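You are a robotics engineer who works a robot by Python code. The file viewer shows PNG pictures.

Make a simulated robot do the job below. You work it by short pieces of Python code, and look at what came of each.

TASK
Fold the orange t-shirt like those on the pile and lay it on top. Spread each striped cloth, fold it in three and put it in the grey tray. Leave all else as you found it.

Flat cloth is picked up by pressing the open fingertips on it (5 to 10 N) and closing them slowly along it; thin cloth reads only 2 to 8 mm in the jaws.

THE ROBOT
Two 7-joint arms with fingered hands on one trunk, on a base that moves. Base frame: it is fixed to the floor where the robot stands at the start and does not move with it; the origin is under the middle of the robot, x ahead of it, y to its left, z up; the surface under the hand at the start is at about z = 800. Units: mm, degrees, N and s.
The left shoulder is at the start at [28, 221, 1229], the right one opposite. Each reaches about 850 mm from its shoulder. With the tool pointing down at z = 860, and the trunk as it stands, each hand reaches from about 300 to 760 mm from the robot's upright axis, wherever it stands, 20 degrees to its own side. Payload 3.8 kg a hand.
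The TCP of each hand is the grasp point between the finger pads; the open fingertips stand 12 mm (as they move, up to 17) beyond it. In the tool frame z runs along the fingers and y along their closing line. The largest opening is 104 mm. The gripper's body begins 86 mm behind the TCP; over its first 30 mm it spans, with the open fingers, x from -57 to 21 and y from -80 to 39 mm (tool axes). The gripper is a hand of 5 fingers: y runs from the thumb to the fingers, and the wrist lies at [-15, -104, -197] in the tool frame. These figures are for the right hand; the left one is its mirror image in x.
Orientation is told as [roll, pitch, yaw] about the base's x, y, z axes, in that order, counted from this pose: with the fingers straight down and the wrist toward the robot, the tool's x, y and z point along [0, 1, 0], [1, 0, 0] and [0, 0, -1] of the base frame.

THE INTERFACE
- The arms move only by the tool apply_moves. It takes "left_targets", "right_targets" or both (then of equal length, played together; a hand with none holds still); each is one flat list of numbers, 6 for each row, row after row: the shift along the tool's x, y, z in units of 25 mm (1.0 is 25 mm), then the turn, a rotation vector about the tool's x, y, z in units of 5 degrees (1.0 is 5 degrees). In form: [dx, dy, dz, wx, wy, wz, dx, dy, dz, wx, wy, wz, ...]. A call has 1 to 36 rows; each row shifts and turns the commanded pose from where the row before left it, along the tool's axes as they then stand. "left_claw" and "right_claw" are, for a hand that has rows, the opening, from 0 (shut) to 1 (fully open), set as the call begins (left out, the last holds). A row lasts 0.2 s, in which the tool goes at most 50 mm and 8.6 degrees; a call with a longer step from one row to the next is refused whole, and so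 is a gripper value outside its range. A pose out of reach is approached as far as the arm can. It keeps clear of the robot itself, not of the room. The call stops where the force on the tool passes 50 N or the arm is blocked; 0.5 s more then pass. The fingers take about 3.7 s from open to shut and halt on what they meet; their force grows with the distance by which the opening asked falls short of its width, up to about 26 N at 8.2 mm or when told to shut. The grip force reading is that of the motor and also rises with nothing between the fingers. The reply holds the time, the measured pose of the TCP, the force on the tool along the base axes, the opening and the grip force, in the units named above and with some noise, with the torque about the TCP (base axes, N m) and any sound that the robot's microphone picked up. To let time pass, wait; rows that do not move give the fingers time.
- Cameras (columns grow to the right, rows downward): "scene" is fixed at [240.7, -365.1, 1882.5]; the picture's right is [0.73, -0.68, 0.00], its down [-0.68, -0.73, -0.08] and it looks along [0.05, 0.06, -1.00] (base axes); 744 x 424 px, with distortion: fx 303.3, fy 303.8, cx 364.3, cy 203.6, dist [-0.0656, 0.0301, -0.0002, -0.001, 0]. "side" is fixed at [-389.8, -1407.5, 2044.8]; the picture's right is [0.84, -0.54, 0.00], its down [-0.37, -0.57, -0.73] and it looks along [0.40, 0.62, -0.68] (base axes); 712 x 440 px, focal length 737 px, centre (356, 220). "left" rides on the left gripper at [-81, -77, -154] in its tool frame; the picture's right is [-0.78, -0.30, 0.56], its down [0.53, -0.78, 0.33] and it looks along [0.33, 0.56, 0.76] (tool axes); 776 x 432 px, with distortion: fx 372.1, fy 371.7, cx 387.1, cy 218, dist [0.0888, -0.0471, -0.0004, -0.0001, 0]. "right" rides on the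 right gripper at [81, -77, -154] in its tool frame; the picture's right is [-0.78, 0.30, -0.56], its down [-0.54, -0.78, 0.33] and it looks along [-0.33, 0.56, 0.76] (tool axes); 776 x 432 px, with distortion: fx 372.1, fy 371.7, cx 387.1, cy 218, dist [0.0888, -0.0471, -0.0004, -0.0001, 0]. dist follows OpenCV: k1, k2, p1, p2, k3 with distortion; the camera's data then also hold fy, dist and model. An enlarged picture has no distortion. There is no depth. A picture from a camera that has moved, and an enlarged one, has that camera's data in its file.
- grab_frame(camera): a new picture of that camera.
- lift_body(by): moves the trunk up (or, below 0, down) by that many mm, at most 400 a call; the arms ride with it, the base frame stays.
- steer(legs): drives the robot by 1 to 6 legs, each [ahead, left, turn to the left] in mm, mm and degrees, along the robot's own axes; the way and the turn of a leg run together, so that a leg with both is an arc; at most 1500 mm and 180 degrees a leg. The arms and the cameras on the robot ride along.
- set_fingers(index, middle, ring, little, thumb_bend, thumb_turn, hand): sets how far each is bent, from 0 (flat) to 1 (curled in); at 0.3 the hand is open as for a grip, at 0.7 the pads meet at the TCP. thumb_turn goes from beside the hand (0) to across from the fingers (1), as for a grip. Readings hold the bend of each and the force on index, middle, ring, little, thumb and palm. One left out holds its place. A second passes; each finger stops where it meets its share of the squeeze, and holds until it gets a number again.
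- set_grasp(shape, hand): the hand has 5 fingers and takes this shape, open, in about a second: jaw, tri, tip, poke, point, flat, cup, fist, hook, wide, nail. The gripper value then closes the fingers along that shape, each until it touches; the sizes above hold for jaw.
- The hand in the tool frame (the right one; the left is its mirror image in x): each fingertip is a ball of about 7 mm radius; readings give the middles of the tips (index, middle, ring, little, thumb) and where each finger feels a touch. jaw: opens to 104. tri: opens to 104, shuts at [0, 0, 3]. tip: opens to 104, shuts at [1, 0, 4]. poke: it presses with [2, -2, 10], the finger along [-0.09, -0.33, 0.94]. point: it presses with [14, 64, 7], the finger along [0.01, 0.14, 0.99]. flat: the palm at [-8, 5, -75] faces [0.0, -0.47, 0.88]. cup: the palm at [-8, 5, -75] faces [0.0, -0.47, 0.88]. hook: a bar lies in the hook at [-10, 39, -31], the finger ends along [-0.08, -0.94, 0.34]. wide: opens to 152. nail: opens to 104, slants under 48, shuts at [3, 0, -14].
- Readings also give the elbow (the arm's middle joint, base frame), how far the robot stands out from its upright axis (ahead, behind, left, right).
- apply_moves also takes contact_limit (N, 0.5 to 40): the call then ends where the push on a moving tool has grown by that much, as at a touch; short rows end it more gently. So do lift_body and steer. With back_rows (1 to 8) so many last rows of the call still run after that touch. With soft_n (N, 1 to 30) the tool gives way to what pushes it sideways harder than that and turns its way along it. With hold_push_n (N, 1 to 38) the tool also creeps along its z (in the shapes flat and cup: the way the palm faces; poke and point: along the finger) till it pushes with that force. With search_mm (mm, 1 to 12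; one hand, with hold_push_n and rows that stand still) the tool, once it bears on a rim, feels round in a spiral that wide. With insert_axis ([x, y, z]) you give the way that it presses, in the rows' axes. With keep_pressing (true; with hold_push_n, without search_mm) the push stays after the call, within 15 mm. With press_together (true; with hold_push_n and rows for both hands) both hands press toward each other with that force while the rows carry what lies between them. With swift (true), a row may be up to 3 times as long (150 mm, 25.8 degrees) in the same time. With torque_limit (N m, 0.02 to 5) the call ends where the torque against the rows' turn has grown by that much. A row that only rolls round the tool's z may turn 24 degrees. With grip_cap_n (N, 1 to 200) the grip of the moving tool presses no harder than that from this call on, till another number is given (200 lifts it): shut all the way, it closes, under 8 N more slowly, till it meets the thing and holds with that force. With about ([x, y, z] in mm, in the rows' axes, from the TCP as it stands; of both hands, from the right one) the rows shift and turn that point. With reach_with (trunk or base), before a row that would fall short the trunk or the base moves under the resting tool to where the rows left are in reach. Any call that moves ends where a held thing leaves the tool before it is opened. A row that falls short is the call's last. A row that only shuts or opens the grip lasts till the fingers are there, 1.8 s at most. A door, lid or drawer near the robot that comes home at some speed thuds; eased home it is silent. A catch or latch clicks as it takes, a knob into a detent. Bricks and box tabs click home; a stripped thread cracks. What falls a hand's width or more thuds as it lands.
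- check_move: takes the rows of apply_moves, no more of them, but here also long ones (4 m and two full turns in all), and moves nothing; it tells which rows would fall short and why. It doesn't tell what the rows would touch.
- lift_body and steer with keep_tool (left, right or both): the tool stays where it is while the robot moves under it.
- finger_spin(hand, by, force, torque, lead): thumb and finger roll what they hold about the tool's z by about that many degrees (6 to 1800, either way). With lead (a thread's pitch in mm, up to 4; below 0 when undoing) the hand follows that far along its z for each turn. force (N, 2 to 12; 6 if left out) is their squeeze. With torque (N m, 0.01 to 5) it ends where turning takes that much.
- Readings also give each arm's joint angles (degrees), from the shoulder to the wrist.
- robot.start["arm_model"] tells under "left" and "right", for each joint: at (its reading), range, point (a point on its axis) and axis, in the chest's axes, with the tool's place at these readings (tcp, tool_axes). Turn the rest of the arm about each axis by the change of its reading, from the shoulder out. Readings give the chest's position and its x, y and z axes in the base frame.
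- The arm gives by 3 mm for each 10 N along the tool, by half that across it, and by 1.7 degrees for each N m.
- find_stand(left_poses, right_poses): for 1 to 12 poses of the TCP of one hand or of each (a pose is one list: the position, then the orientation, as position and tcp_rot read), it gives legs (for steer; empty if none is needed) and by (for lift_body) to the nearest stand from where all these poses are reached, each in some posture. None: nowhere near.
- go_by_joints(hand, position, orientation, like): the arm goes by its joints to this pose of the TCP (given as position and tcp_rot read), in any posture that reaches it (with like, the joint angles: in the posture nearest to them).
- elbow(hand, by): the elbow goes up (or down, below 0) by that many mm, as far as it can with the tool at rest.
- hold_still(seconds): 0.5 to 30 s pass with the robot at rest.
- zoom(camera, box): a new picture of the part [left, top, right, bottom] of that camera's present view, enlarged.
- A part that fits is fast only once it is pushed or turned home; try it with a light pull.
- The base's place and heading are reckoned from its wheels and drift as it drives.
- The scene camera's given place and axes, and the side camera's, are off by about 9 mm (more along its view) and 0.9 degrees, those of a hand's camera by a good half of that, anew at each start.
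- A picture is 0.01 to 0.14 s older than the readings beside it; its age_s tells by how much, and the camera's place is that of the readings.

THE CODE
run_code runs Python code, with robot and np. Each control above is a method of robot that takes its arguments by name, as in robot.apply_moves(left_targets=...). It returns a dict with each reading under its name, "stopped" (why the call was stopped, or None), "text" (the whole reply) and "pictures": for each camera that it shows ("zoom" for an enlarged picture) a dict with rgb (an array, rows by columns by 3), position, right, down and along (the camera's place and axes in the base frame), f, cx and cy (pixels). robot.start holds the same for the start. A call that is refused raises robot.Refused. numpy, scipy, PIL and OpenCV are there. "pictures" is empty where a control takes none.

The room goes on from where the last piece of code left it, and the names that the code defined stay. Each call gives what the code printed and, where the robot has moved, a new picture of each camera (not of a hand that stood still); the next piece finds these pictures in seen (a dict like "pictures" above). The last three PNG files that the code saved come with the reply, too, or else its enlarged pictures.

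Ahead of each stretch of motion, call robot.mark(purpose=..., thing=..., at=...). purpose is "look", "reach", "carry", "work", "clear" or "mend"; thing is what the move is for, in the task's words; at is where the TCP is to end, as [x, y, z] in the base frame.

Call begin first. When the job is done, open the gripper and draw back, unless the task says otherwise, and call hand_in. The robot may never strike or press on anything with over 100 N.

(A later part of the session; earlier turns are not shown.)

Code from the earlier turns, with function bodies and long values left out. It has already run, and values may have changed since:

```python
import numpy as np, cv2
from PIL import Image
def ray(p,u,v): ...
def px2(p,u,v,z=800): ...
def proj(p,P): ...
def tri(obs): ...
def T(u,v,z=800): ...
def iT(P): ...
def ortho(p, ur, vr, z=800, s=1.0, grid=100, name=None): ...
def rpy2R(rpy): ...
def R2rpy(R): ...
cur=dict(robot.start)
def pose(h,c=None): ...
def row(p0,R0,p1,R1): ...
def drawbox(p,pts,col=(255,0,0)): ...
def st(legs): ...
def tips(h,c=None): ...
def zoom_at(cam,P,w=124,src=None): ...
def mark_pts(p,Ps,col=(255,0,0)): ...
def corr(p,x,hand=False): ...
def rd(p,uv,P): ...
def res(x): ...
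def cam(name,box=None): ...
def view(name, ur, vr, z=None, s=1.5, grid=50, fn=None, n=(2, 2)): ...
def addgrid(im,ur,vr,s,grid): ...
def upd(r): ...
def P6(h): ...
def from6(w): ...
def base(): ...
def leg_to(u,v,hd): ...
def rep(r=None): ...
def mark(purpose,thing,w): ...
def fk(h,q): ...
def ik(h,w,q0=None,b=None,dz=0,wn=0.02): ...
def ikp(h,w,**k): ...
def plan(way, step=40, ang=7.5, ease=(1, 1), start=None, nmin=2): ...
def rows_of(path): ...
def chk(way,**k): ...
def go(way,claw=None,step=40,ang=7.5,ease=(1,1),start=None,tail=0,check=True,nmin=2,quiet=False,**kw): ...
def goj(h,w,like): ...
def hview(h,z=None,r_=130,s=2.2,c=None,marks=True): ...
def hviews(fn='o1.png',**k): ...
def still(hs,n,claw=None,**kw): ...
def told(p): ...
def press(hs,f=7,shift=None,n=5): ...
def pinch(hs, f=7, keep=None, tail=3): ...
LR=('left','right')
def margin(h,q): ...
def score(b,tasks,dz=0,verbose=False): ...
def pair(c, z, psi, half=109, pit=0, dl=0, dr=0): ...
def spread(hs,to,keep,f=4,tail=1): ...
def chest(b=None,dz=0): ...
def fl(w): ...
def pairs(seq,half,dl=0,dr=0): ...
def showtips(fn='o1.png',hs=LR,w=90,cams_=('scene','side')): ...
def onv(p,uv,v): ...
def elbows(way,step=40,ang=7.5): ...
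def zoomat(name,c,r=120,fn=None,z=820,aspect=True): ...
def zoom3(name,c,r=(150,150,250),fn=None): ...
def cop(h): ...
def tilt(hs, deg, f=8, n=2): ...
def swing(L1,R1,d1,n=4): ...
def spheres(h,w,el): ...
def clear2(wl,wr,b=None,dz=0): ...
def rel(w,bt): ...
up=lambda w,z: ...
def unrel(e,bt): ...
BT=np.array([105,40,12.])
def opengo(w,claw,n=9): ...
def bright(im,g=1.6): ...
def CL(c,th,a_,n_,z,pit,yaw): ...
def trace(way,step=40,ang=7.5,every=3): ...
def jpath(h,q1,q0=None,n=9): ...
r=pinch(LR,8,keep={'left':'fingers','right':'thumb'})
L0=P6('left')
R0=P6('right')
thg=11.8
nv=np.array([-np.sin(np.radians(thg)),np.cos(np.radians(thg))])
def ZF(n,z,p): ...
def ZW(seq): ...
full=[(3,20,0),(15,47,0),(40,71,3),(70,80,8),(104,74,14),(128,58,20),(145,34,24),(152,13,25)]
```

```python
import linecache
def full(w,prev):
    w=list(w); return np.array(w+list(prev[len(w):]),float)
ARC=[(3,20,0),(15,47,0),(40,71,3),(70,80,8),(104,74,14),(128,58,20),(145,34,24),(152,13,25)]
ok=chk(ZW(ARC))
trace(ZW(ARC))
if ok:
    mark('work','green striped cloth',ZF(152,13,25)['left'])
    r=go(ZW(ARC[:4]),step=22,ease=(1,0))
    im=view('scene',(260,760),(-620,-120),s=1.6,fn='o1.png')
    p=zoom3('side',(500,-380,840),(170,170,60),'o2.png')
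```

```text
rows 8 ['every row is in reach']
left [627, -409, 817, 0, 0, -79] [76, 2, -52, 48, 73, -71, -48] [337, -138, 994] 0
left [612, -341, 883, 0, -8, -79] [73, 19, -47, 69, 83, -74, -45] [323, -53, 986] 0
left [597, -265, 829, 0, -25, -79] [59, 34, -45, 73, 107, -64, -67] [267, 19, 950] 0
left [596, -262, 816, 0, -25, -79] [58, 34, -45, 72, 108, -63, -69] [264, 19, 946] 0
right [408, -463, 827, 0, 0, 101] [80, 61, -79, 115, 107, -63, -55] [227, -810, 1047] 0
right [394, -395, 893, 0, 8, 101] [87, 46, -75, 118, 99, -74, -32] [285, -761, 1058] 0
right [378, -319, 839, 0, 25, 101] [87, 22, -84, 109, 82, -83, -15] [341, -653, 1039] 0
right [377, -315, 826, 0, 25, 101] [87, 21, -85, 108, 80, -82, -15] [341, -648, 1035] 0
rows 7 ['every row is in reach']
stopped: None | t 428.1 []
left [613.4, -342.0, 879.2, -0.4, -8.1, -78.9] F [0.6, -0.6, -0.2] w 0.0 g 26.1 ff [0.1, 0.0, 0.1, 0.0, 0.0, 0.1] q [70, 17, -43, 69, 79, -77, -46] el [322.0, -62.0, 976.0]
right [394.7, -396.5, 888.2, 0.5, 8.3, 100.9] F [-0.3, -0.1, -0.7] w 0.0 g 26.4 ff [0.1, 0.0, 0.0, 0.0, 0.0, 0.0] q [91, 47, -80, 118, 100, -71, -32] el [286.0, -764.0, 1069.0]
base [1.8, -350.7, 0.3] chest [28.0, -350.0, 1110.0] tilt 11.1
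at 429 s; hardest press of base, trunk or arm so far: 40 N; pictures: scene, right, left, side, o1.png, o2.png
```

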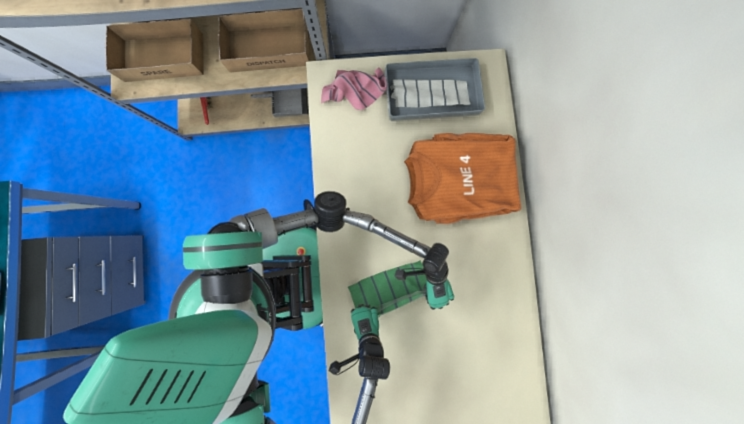

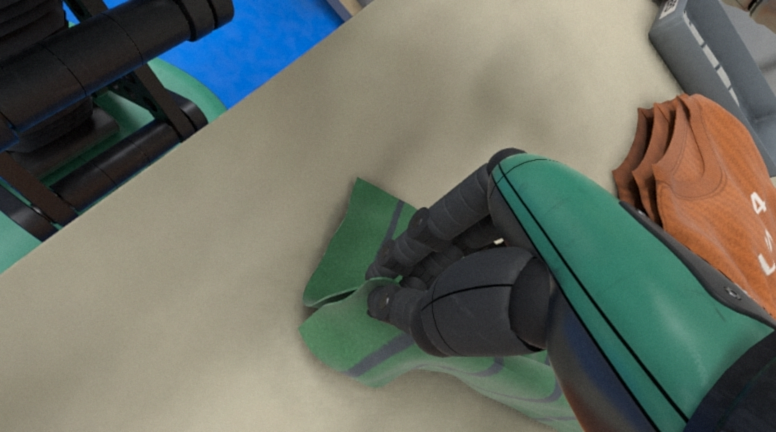

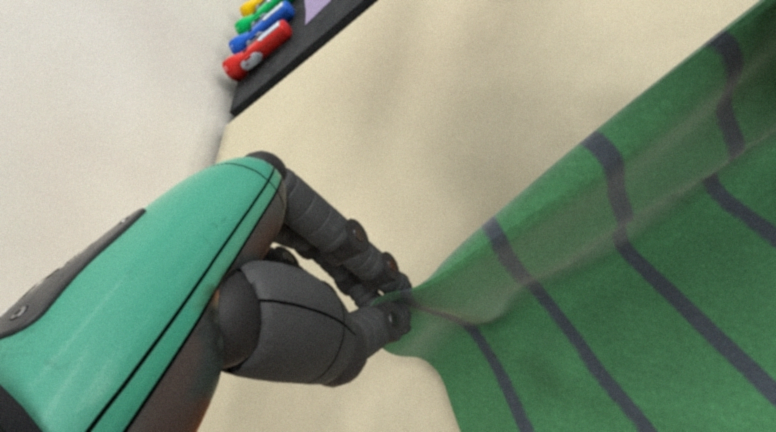

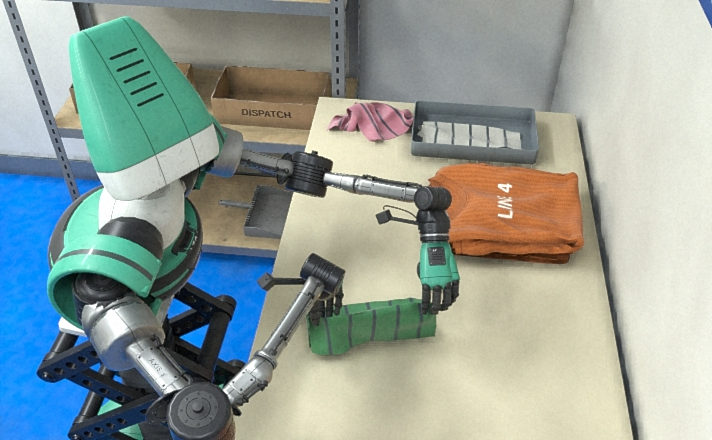

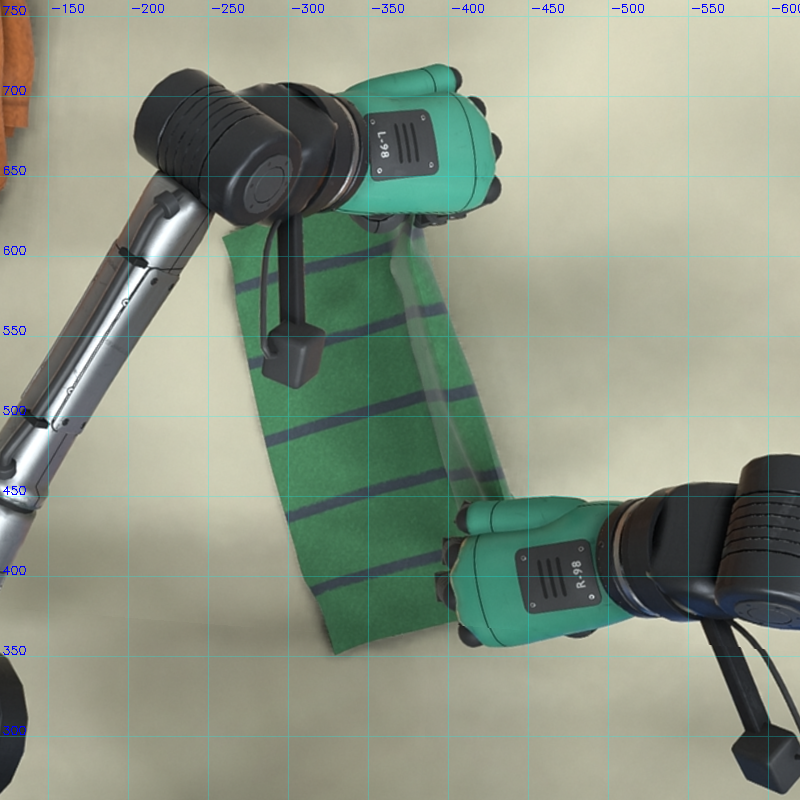

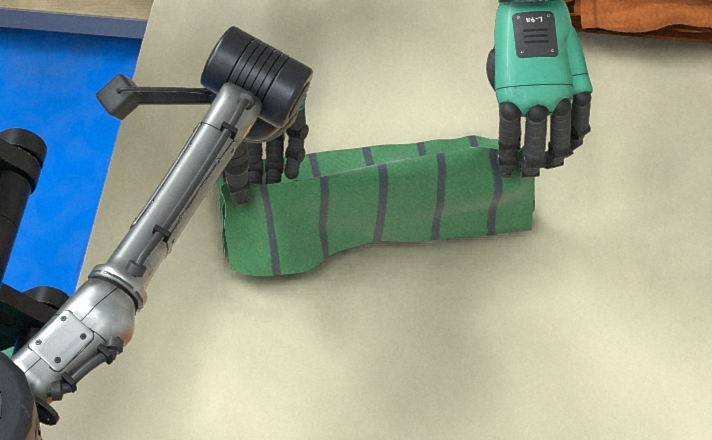

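```python
w=ZW(ARC[4:])
w['right']=[ZF(n,z,p)['right'] for n,z,p in [(102,73,14),(125,57,20),(141,33,24),(147,13,25)]]
r=go(w,step=22,ease=(0,1),tail=1)
im=view('scene',(260,760),(-560,-120),s=1.6,fn='o1.png')
p=zoom3('side',(500,-330,820),(170,120,40),'o2.png')
```

```text
rows 7 ['every row is in reach']
stopped: None | t 430.8 []
left [595.6, -260.8, 815.7, 0.0, -25.1, -79.0] F [0.2, -0.2, -0.1] w 0.0 g 26.2 ff [0.0, 0.0, 0.1, 0.0, 0.0, 0.0] q [52, 27, -30, 73, 95, -71, -67] el [257.0, -8.0, 918.0]
right [377.5, -319.9, 826.1, 0.0, 24.6, 101.0] F [-0.5, -0.1, 0.0] w 0.0 g 25.7 ff [0.0, 0.1, 0.0, 0.0, 0.0, 0.1] q [94, 23, -92, 109, 85, -76, -15] el [346.0, -655.0, 1067.0]
base [1.8, -350.7, 0.3] chest [28.0, -350.0, 1111.0] tilt 11.0
at 431 s; hardest press of base, trunk or arm so far: 40 N; pictures: scene, right, left, side, o1.png, o2.png
```

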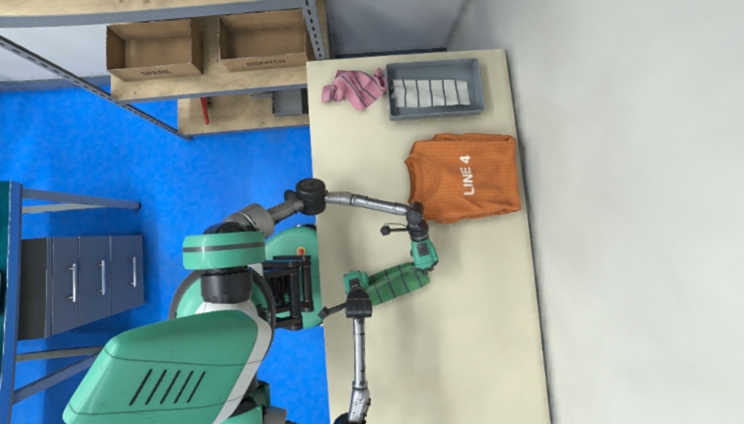

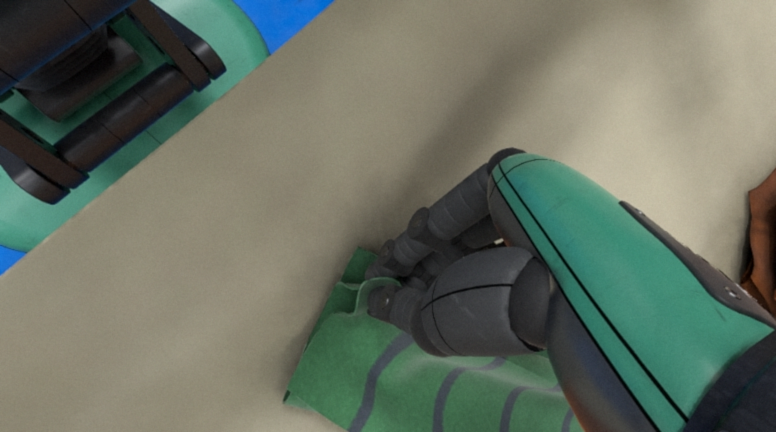

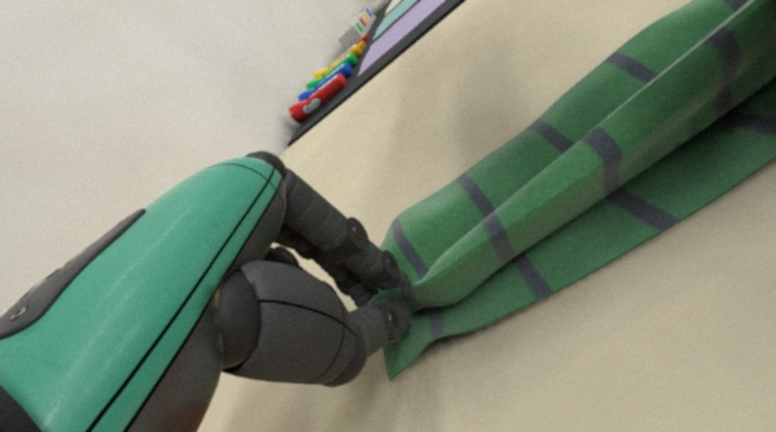

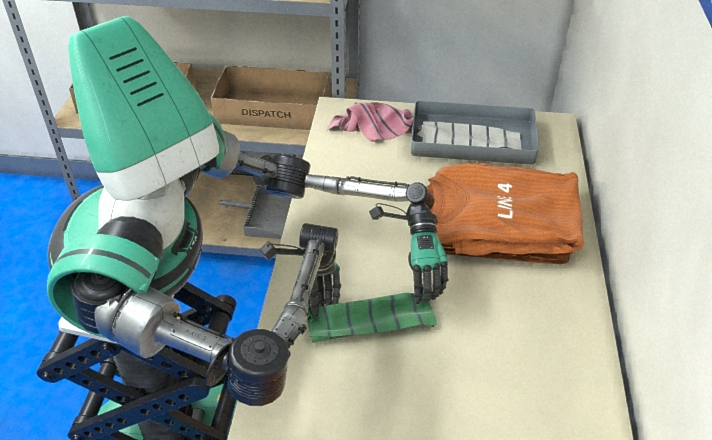

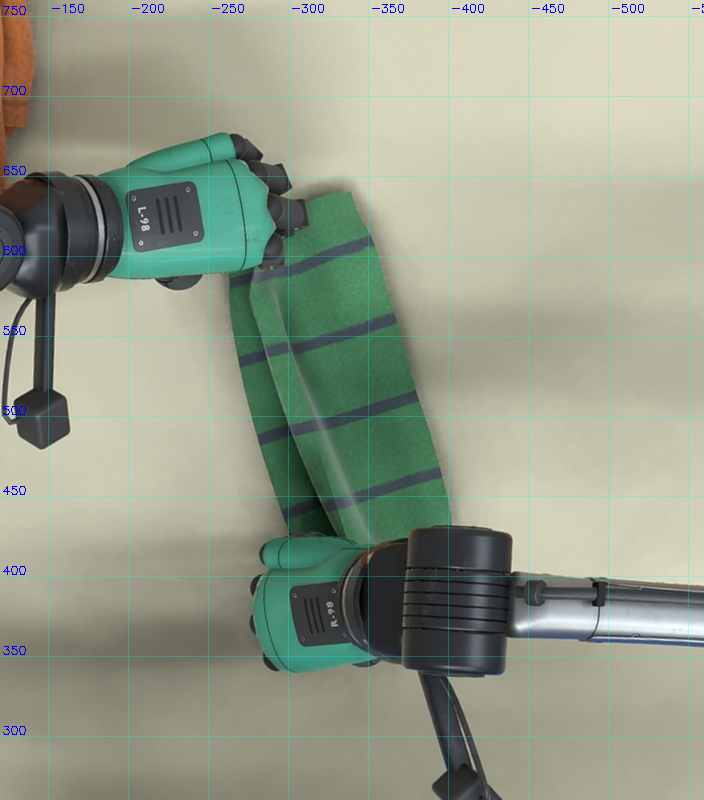

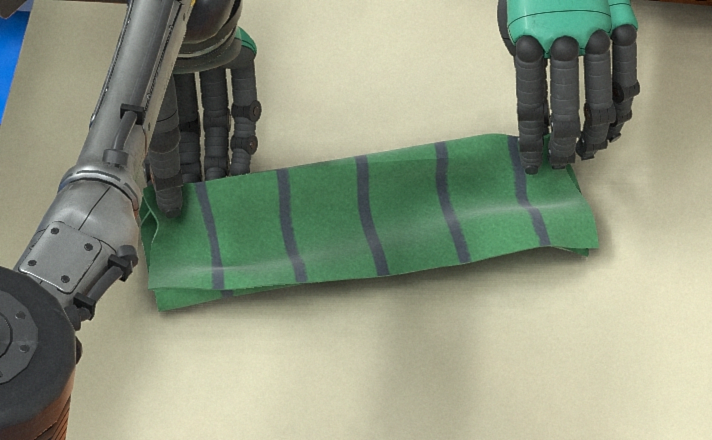

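```python
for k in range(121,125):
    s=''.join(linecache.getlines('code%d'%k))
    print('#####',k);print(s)
way={'left':[(590,-236,836,0,-22,-76),(585,-250,872,0,-8,-45),(580,-292,858,0,0,14)],'right':[(372,-296,846,0,22,101),(378,-312,872,0,8,101),(390,-349,862,0,0,101)]}
chk(way);trace(way);print(clear2(way['left'][-1],way['right'][-1]))
```

```text
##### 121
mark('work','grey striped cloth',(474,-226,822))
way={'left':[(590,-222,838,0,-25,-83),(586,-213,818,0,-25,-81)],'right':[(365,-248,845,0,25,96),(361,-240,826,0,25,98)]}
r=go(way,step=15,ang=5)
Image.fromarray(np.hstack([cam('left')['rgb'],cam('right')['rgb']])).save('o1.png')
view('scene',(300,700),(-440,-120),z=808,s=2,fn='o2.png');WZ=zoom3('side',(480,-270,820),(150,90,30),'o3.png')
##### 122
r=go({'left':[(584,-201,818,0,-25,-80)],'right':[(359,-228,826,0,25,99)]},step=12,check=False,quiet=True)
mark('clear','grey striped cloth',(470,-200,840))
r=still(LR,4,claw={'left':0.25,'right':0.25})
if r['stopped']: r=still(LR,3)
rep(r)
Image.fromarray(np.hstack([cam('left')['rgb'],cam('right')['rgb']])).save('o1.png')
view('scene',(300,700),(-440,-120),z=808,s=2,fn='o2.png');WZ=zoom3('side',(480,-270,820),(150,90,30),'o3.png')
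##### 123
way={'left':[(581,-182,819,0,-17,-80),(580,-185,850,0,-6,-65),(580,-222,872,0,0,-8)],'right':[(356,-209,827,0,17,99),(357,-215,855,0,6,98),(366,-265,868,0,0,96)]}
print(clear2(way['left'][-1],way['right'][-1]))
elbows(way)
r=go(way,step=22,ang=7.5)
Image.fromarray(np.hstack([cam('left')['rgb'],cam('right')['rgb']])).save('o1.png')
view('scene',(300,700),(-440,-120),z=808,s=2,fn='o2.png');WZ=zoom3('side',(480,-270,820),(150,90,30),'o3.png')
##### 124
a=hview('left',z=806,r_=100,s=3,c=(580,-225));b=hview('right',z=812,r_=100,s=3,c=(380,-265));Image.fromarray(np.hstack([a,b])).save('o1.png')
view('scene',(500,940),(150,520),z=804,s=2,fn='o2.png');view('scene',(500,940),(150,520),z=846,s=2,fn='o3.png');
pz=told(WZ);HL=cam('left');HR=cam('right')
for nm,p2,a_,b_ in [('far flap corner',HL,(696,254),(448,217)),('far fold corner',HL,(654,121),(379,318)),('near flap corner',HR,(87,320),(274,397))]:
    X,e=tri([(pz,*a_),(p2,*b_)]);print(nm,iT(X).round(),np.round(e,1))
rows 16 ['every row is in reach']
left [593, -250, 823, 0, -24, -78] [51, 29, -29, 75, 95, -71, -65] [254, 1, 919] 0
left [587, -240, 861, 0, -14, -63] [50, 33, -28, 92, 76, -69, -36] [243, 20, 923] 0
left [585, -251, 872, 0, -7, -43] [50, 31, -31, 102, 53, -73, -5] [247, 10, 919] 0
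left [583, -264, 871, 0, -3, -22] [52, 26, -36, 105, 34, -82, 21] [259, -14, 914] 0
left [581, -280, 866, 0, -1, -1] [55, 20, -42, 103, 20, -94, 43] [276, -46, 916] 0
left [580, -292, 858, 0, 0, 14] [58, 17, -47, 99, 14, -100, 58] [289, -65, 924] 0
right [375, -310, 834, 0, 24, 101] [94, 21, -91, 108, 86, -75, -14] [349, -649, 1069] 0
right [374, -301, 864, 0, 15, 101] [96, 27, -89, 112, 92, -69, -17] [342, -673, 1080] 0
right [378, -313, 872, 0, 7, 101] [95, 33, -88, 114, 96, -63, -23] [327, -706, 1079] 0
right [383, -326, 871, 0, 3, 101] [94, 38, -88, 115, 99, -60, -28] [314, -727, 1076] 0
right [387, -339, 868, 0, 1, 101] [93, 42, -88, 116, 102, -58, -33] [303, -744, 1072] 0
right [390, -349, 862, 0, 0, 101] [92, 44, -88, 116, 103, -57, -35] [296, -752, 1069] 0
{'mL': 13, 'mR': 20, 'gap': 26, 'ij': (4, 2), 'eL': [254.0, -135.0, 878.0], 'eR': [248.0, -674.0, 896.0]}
at 431 s; hardest press of base, trunk or arm so far: 40 N; pictures: scene, side
```

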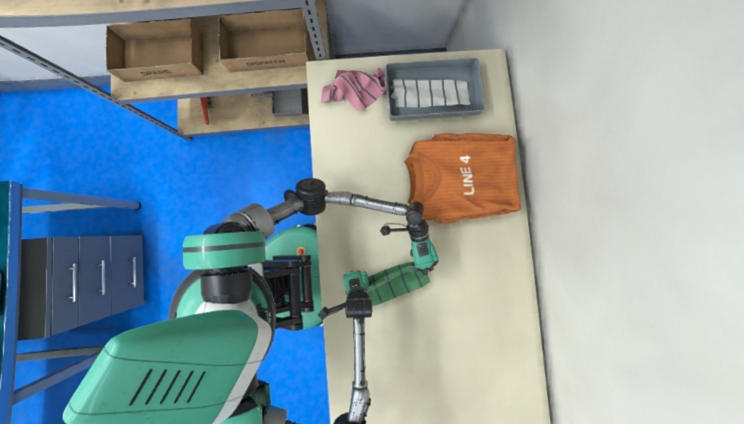

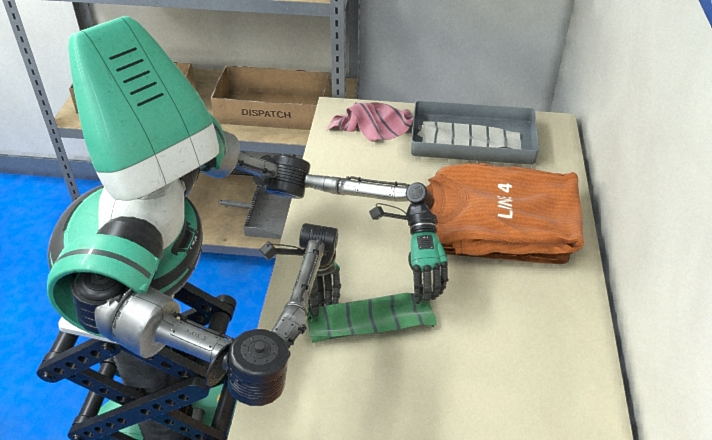

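```python
mark('clear','green striped cloth',(584,-262,868))
r=still(LR,4,claw={'left':0.25,'right':0.25})
if r['stopped']: print(r['stopped']);r=still(LR,3)
way={'left':[(591,-241,817,0,-17,-79),(589,-243,848,0,-6,-64),(584,-270,868,0,0,-22)],'right':[(373,-299,827,0,17,101),(375,-305,855,0,6,101),(385,-338,868,0,0,101)]}
r=go(way,step=22,ang=7.5,ease=(1,0))
view('scene',(300,700),(-480,-160),z=808,s=2,fn='o2.png');WZ=zoom3('side',(500,-330,820),(160,90,30),'o3.png')
```

```text
rows 11 ['every row is in reach']
stopped: None | t 435.2 []
left [583.9, -270.5, 867.7, -0.1, -0.2, -22.0] F [-0.2, -0.2, 0.1] w 25.7 g 0.2 ff [0.0, 0.0, 0.0, 0.1, 0.1, 0.1] q [59, 30, -44, 102, 40, -81, 26] el [276.0, -1.0, 944.0]
right [384.7, -338.4, 867.7, -0.1, 0.4, 101.2] F [-0.2, 0.3, -0.6] w 28.4 g 0.0 ff [0.0, 0.0, 0.1, 0.0, 0.0, 0.0] q [85, 42, -79, 116, 97, -63, -31] el [298.0, -742.0, 1042.0]
base [1.8, -350.7, 0.3] chest [27.0, -350.0, 1111.0] tilt 11.0
at 435 s; hardest press of base, trunk or arm so far: 40 N; pictures: scene, right, left, side, o2.png, o3.png
```

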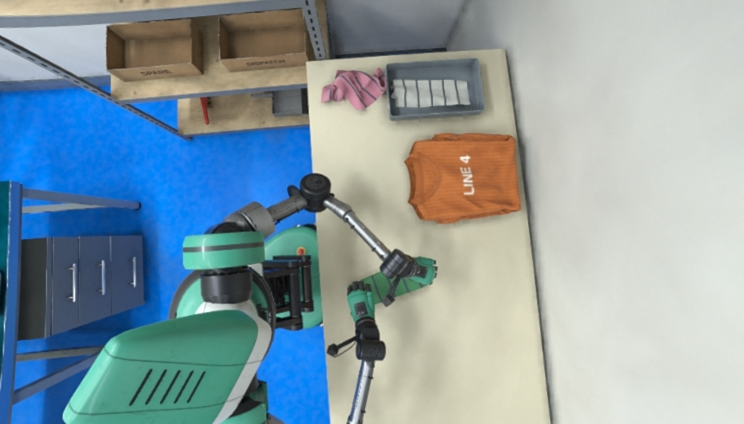

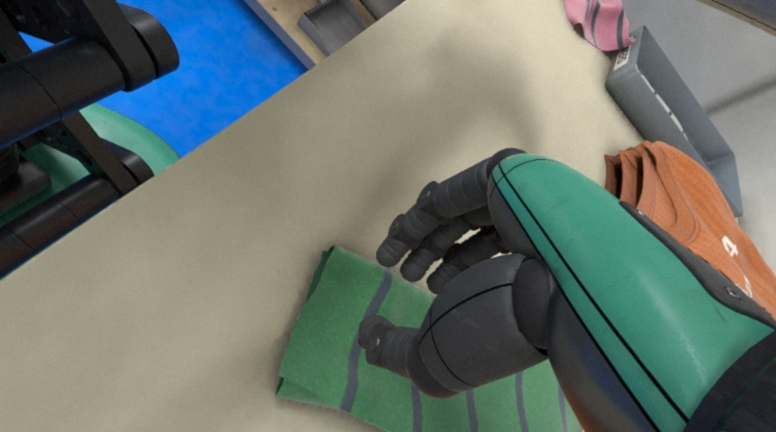

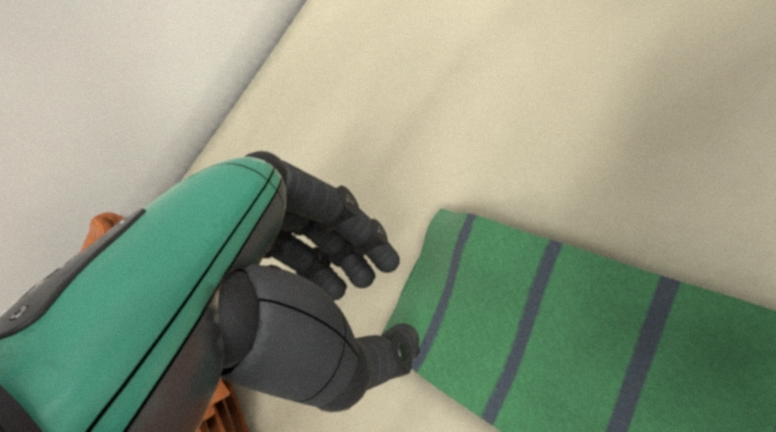

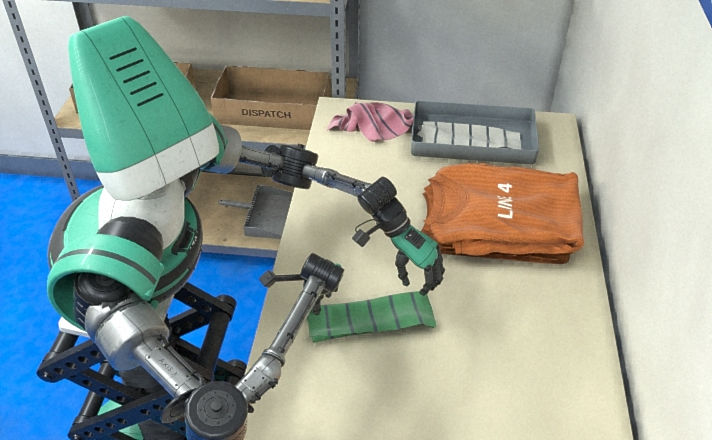

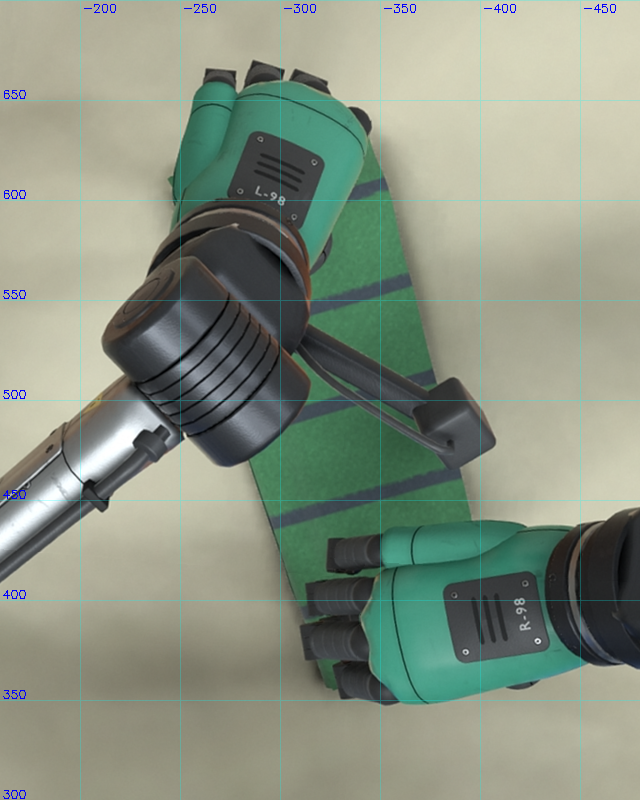

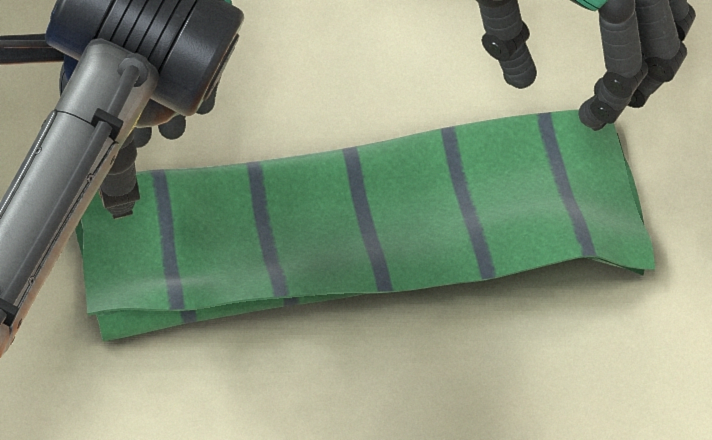

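```python
a=hview('left',z=800,r_=100,s=3,c=(590,-290));b=hview('right',z=810,r_=100,s=3,c=(390,-345));Image.fromarray(np.hstack([a,b])).save('o1.png')
pz=told(WZ);HL=cam('left');HR=cam('right')
for nm,p2,a_,b_ in [('far flap corner',HL,(654,270),(440,209)),('near flap corner',HR,(88,313),(281,379)),('near fold',HR,(104,341),(277,397))]:
    X,e=tri([(pz,*a_),(p2,*b_)]);print(nm,iT(X).round(),np.round(e,1))
print([iT(px2(pz,*q,803)).round().tolist() for q in [(610,111),(645,275),(104,341),(76,225),(350,147),(388,292)]])
```

```text
far flap corner [ 638. -322.  799.] [1.5 1.5]
near flap corner [ 376. -391.  816.] [1.5 1.5]
near fold [ 384. -397.  803.] [1.4 1.4]
[[611.0, -229.0, 803.0], [632.0, -330.0, 803.0], [383.0, -398.0, 803.0], [359.0, -331.0, 803.0], [485.0, -267.0, 803.0], [512.0, -354.0, 803.0]]
at 435 s; hardest press of base, trunk or arm so far: 40 N; pictures: o1.png
```

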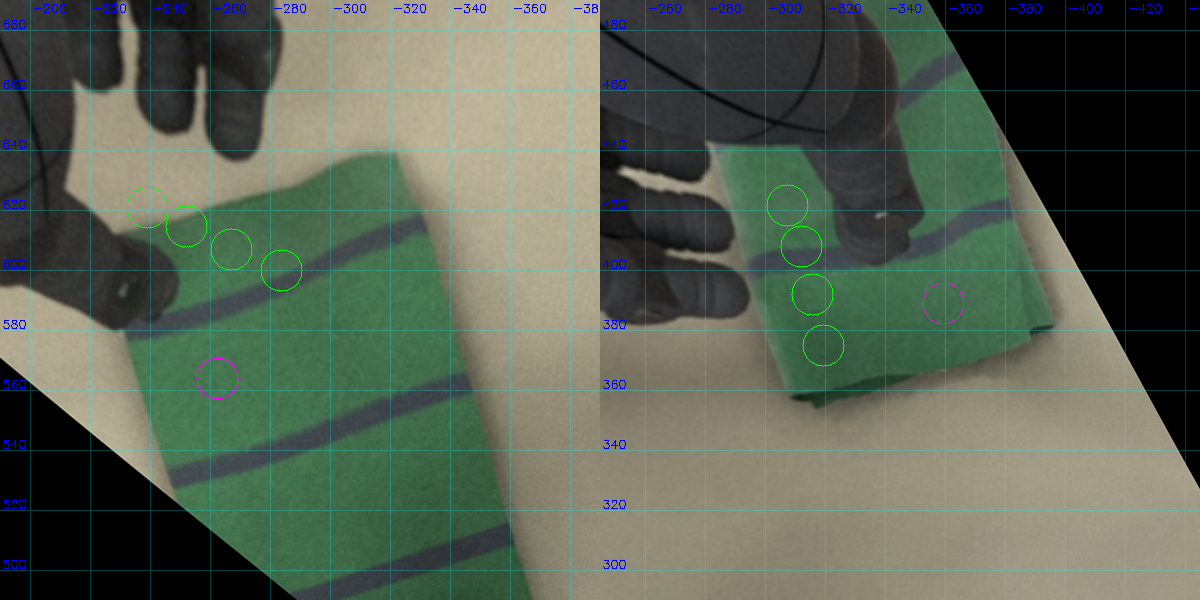

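```python
way={'left':[(582,-284,846,0,-0.6,5),(581.5,-288,826,0,-1.2,15),(581.5,-288,814,0,-1.3,16)],'right':[(391,-342,848,0,0,103),(394,-344,832,0,0,104),(394,-344,823,0,0,104)]}
trace(way,every=2);print(clear2(way['left'][-1],way['right'][-1]));print(clear2((554,-296,808,0,-1.3,16),way['right'][-1]))
mark('reach','green striped cloth',(581.5,-288,808))
r=go(way,claw={'left':0.56,'right':0.39},step=16,ease=(0,1),quiet=True)
if r is not None and not r['stopped']:
    r=press(LR,8);rep(r);print(cop('left'),cop('right'))
    a=hview('left',z=800,r_=100,s=3);b=hview('right',z=808,r_=100,s=3);Image.fromarray(np.hstack([a,b])).save('o1.png')
    WZ=zoom3('side',(500,-330,820),(160,90,30),'o3.png')
else: rep(r)
```

```text
left [584, -272, 867, 0, 0, -20] [60, 30, -45, 102, 38, -82, 28] [277, -2, 944] 0
left [583, -278, 861, 0, 0, -9] [60, 27, -48, 103, 31, -86, 41] [281, -13, 941] 0
left [582, -284, 847, 0, -1, 4] [60, 24, -51, 101, 22, -91, 54] [285, -29, 936] 0
left [582, -288, 826, 0, -1, 15] [60, 21, -55, 99, 17, -95, 66] [288, -44, 932] 0
left [582, -288, 814, 0, -1, 16] [60, 22, -57, 98, 16, -94, 68] [287, -43, 930] 0
right [385, -339, 867, 0, 0, 101] [85, 42, -79, 116, 97, -63, -32] [298, -742, 1042] 0
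right [388, -340, 861, 0, 0, 102] [84, 42, -80, 115, 98, -63, -34] [297, -742, 1039] 0
right [391, -342, 849, 0, 0, 103] [83, 42, -80, 114, 98, -62, -36] [296, -742, 1035] 0
right [394, -344, 832, 0, 0, 104] [82, 41, -81, 112, 97, -61, -39] [295, -740, 1029] 0
right [394, -344, 823, 0, 0, 104] [81, 41, -82, 112, 97, -61, -40] [294, -740, 1025] 0
{'mL': 20, 'mR': 21, 'gap': 14, 'ij': (4, 2), 'eL': [234.0, -130.0, 863.0], 'eR': [235.0, -664.0, 881.0]}
{'mL': 18, 'mR': 21, 'gap': -6, 'ij': (4, 2), 'eL': [214.0, -134.0, 850.0], 'eR': [235.0, -664.0, 881.0]}
rows 7 ['every row is in reach']
stopped: None | t 438.6 []
left [581.8, -287.6, 808.9, 0.1, -1.5, 16.0] F [0.3, 0.4, 8.9] w 56.8 g 0.1 ff [0.0, 0.1, 0.0, 0.0, 0.0, 0.0] q [56, 19, -53, 97, 12, -94, 64] el [279.0, -53.0, 916.0]
right [392.6, -342.4, 816.0, 0.1, -0.3, 104.0] F [-1.2, -0.5, 8.6] w 38.9 g 0.0 ff [0.0, 0.0, 0.0, 0.0, 0.1, 0.1] q [80, 41, -82, 111, 97, -60, -41] el [294.0, -739.0, 1021.0]
base [1.8, -350.7, 0.3] chest [26.0, -350.0, 1110.0] tilt 10.9
[ -0.2 -20.1  -8.9] [-3.1 13.6 -8.6]
at 439 s; hardest press of base, trunk or arm so far: 40 N; pictures: scene, right, left, side, o1.png, o3.png
```

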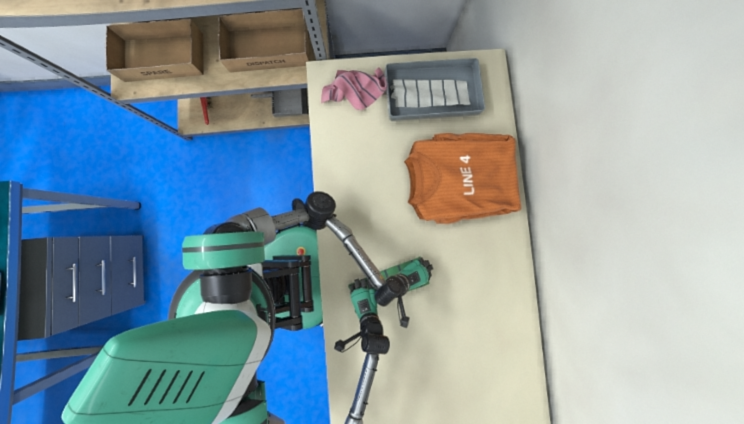

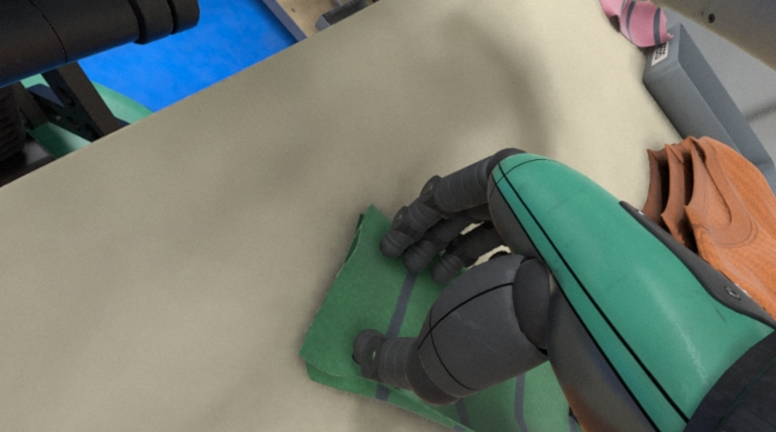

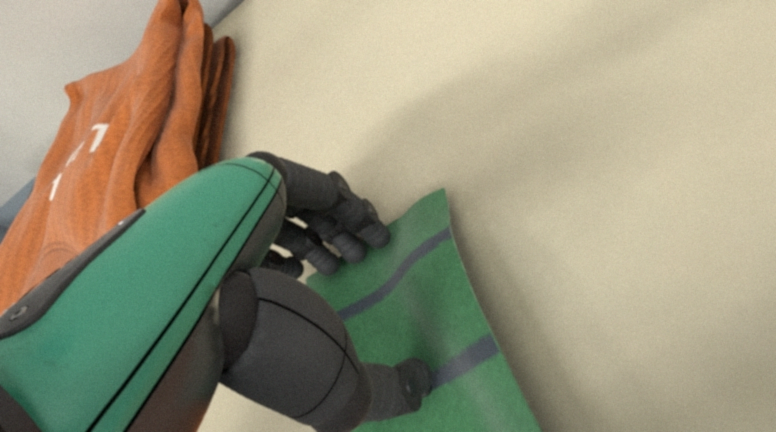

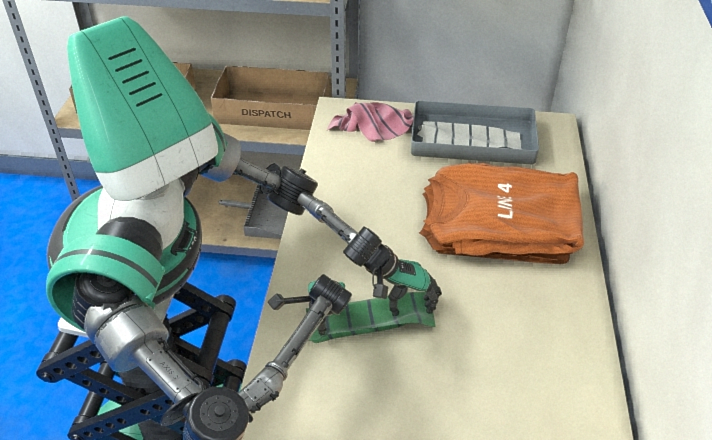

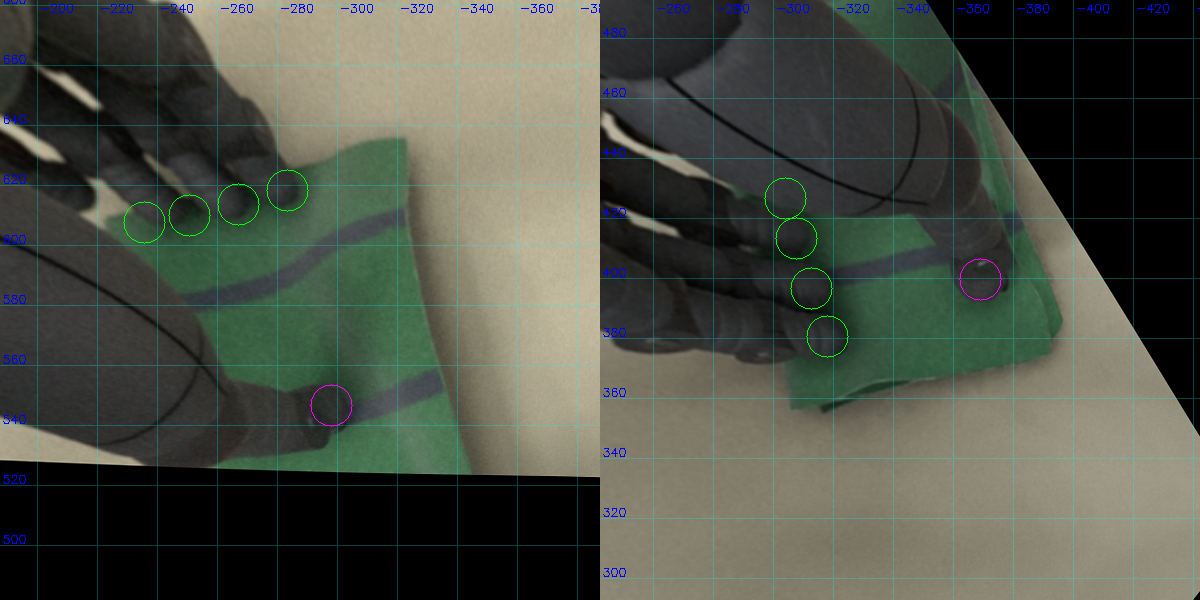

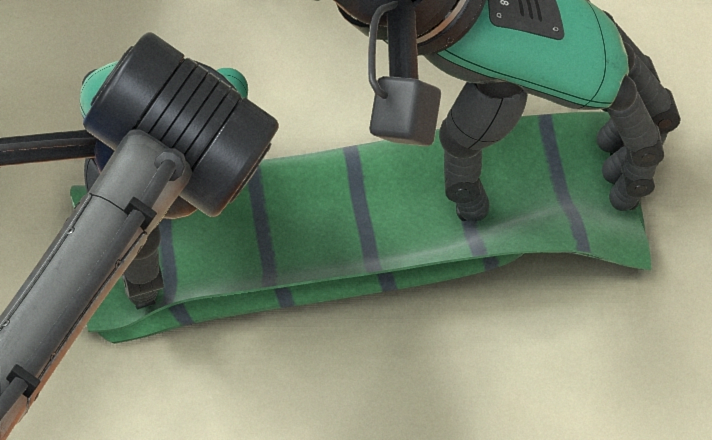

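```python
mark('carry','green striped cloth',(562,-291,864))
n=6;r=upd(robot.apply_moves(left_targets=[0,-16/n/25,0,0,0,0]*n,left_claw=0.25,right_targets=[0.]*6*n,right_claw=0.08,hold_push_n=10));print(r['stopped'],P6('left').round(1),cur['left_grip_width'],cop('left'),cur['right_grip_width'])
a=zoom3('side',(500,-330,820),(160,90,30))['rgb']
n=3;r=upd(robot.apply_moves(left_targets=[0,-7/n/25,0,0,0,0]*n+[0.]*12,left_claw=0.,right_targets=[0.]*6*(n+2),right_claw=0.,hold_push_n=9));rep(r)
b=zoom3('side',(500,-330,820),(160,90,30))['rgb'];Image.fromarray(np.vstack([a,b])).save('o2.png')
L,R_=P6('left'),P6('right')
r=go({'left':[(L[0]+3,L[1]+3,L[2]+55,0,0,10)],'right':[(R_[0],R_[1],R_[2]+52,0,0,103)]},step=20)
WZ=zoom3('side',(490,-330,840),(150,90,30),'o3.png')
```

```text
None [ 5.671e+02 -2.922e+02  8.086e+02 -1.000e-01 -1.900e+00  1.600e+01] 15.2 [ 0.9  0.5 -9.3] 7.9
stopped: None | t 441.9 []
left [560.4, -293.0, 808.6, -0.1, -2.0, 16.0] F [1.9, 0.6, 10.6] w 4.3 g 25.8 ff [0.0, 0.0, 0.0, 0.0, 0.0, 0.0] q [54, 20, -54, 102, 10, -97, 66] el [271.0, -49.0, 909.0]
right [393.1, -342.3, 817.2, 0.0, -0.3, 103.9] F [-1.6, 0.0, 10.2] w 1.7 g 25.9 ff [0.1, 0.0, 0.0, 0.0, 0.0, 0.0] q [80, 41, -82, 112, 96, -60, -40] el [295.0, -739.0, 1021.0]
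base [1.8, -350.7, 0.3] chest [26.0, -350.0, 1110.0] tilt 11.0
rows 5 ['every row is in reach']
stopped: None | t 444.0 []
left [562.9, -290.9, 857.7, 0.2, 0.5, 9.7] F [0.2, -0.5, -0.5] w 0.0 g 25.6 ff [0.0, 0.0, 0.0, 0.0, 0.1, 0.0] q [58, 20, -49, 104, 18, -100, 58] el [285.0, -47.0, 926.0]
right [393.7, -343.8, 863.9, 0.3, 0.2, 103.1] F [-0.3, -0.2, -0.5] w 0.7 g 25.5 ff [0.0, 0.1, 0.0, 0.1, 0.1, 0.1] q [84, 41, -79, 114, 99, -64, -36] el [299.0, -741.0, 1039.0]
base [1.8, -350.7, 0.3] chest [28.0, -350.0, 1110.0] tilt 11.1
at 444 s; hardest press of base, trunk or arm so far: 40 N; pictures: scene, right, left, side, o2.png, o3.png
```

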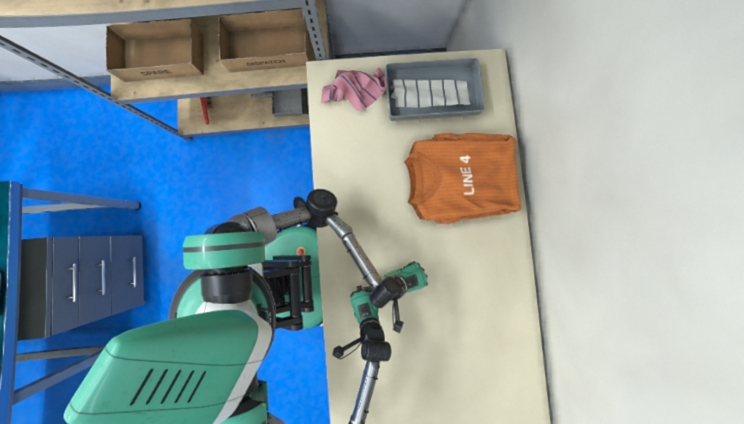

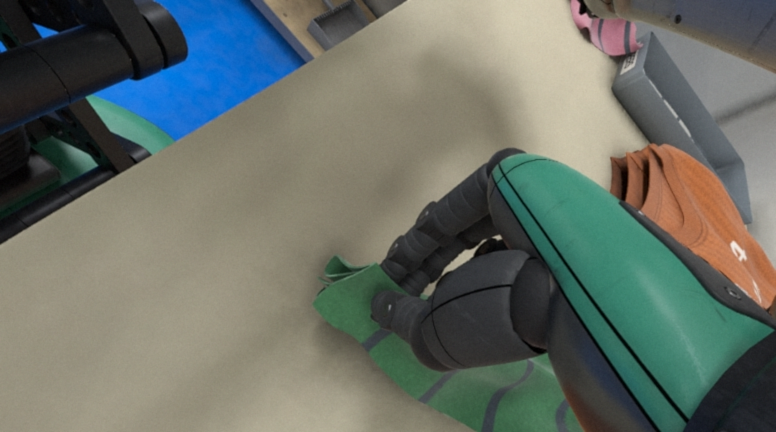

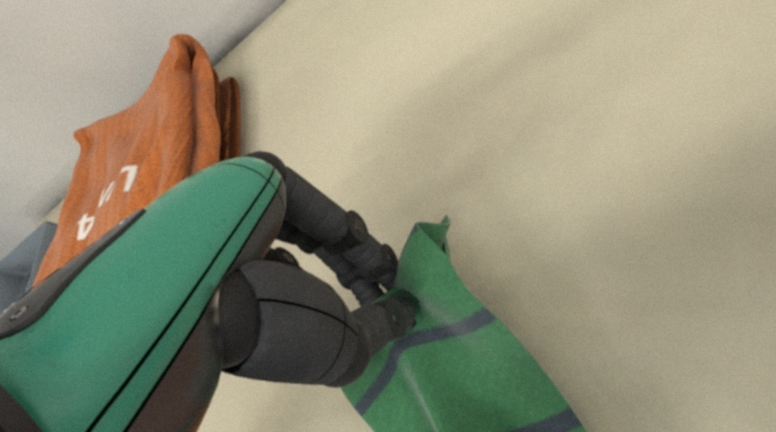

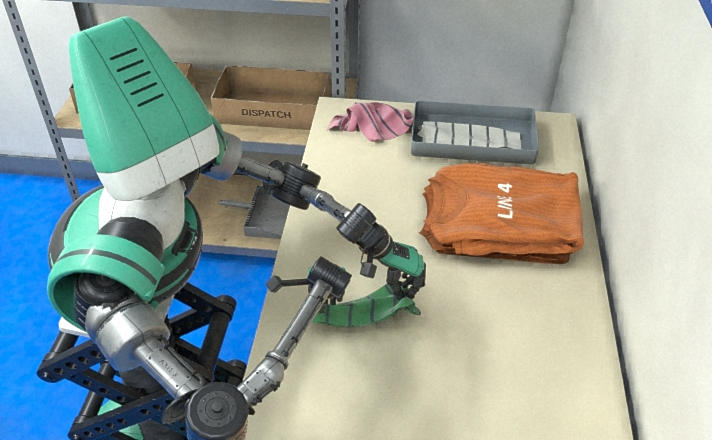

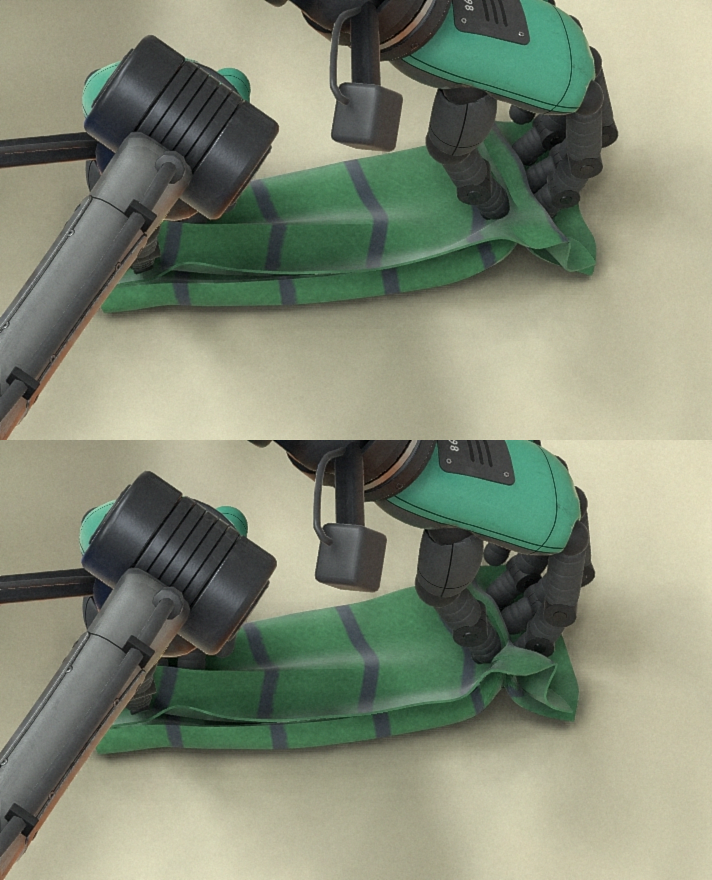

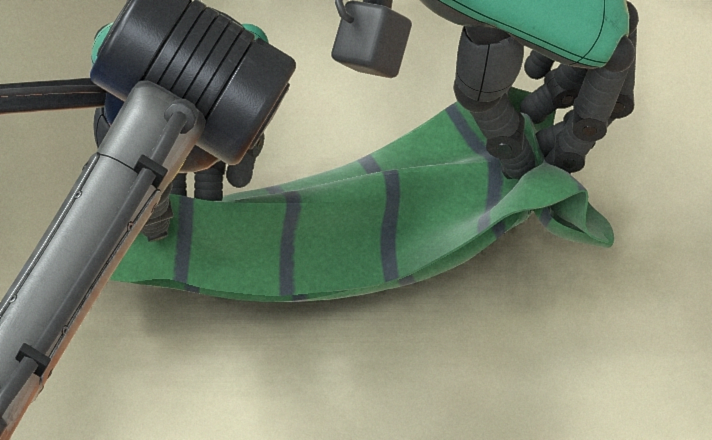

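```python
TL=(774,353,822,0,0,-4);TR=(597,362,824,0,-8,85)
mark('carry','green striped cloth',(767,355,822))
L,R_=P6('left'),P6('right')
wl=rel(up(TL,940),BT);wr=rel(up(TR,944),BT);print(np.round(wl),np.round(wr))
way={'left':[(L[0]+30,L[1]+22,915,0,0,0),wl],'right':[(R_[0]+26,R_[1]+48,920,0,-3,92),wr]}
pp=plan(way,35);print(np.linalg.norm(pp['left'][:,:3]-pp['right'][:,:3],axis=1).round())
trace(way,every=2)
```

```text
[ 720. -179.  940.    0.    0.  -16.] [ 549. -135.  944.    0.   -8.   73.]
[177. 177. 176. 176. 175. 175. 175. 175. 176. 176. 177. 177.]
left [567, -288, 868, 0, 0, 8] [60, 22, -50, 104, 21, -99, 57] [290, -40, 935] 0
left [589, -271, 913, 0, 0, 1] [67, 25, -48, 102, 31, -96, 49] [303, -24, 966] 0
left [630, -242, 929, 0, 0, -7] [71, 27, -46, 93, 39, -88, 36] [309, -12, 988] 0
left [674, -211, 938, 0, 0, -12] [76, 27, -45, 80, 45, -81, 22] [318, -14, 1007] 0
left [712, -185, 940, 0, 0, -15] [80, 25, -44, 67, 48, -77, 11] [329, -25, 1025] 0
left [720, -179, 940, 0, 0, -16] [81, 24, -44, 63, 49, -76, 9] [332, -29, 1029] 0
right [397, -337, 874, 0, 0, 101] [85, 41, -78, 114, 99, -64, -33] [301, -738, 1042] 0
right [417, -301, 918, 0, -3, 93] [89, 36, -76, 111, 97, -63, -21] [319, -716, 1055] 0
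right [455, -244, 934, 0, -5, 84] [91, 25, -76, 101, 90, -60, -11] [341, -669, 1061] 0
right [500, -189, 942, 0, -7, 78] [93, 14, -76, 87, 86, -57, -7] [356, -613, 1067] 0
right [540, -144, 944, 0, -8, 74] [94, 3, -77, 71, 86, -55, -10] [360, -558, 1076] 0
right [549, -135, 944, 0, -8, 73] [95, 1, -77, 67, 87, -55, -11] [359, -545, 1078] 0
at 444 s; hardest press of base, trunk or arm so far: 40 N; pictures: none, as the robot has not moved
```

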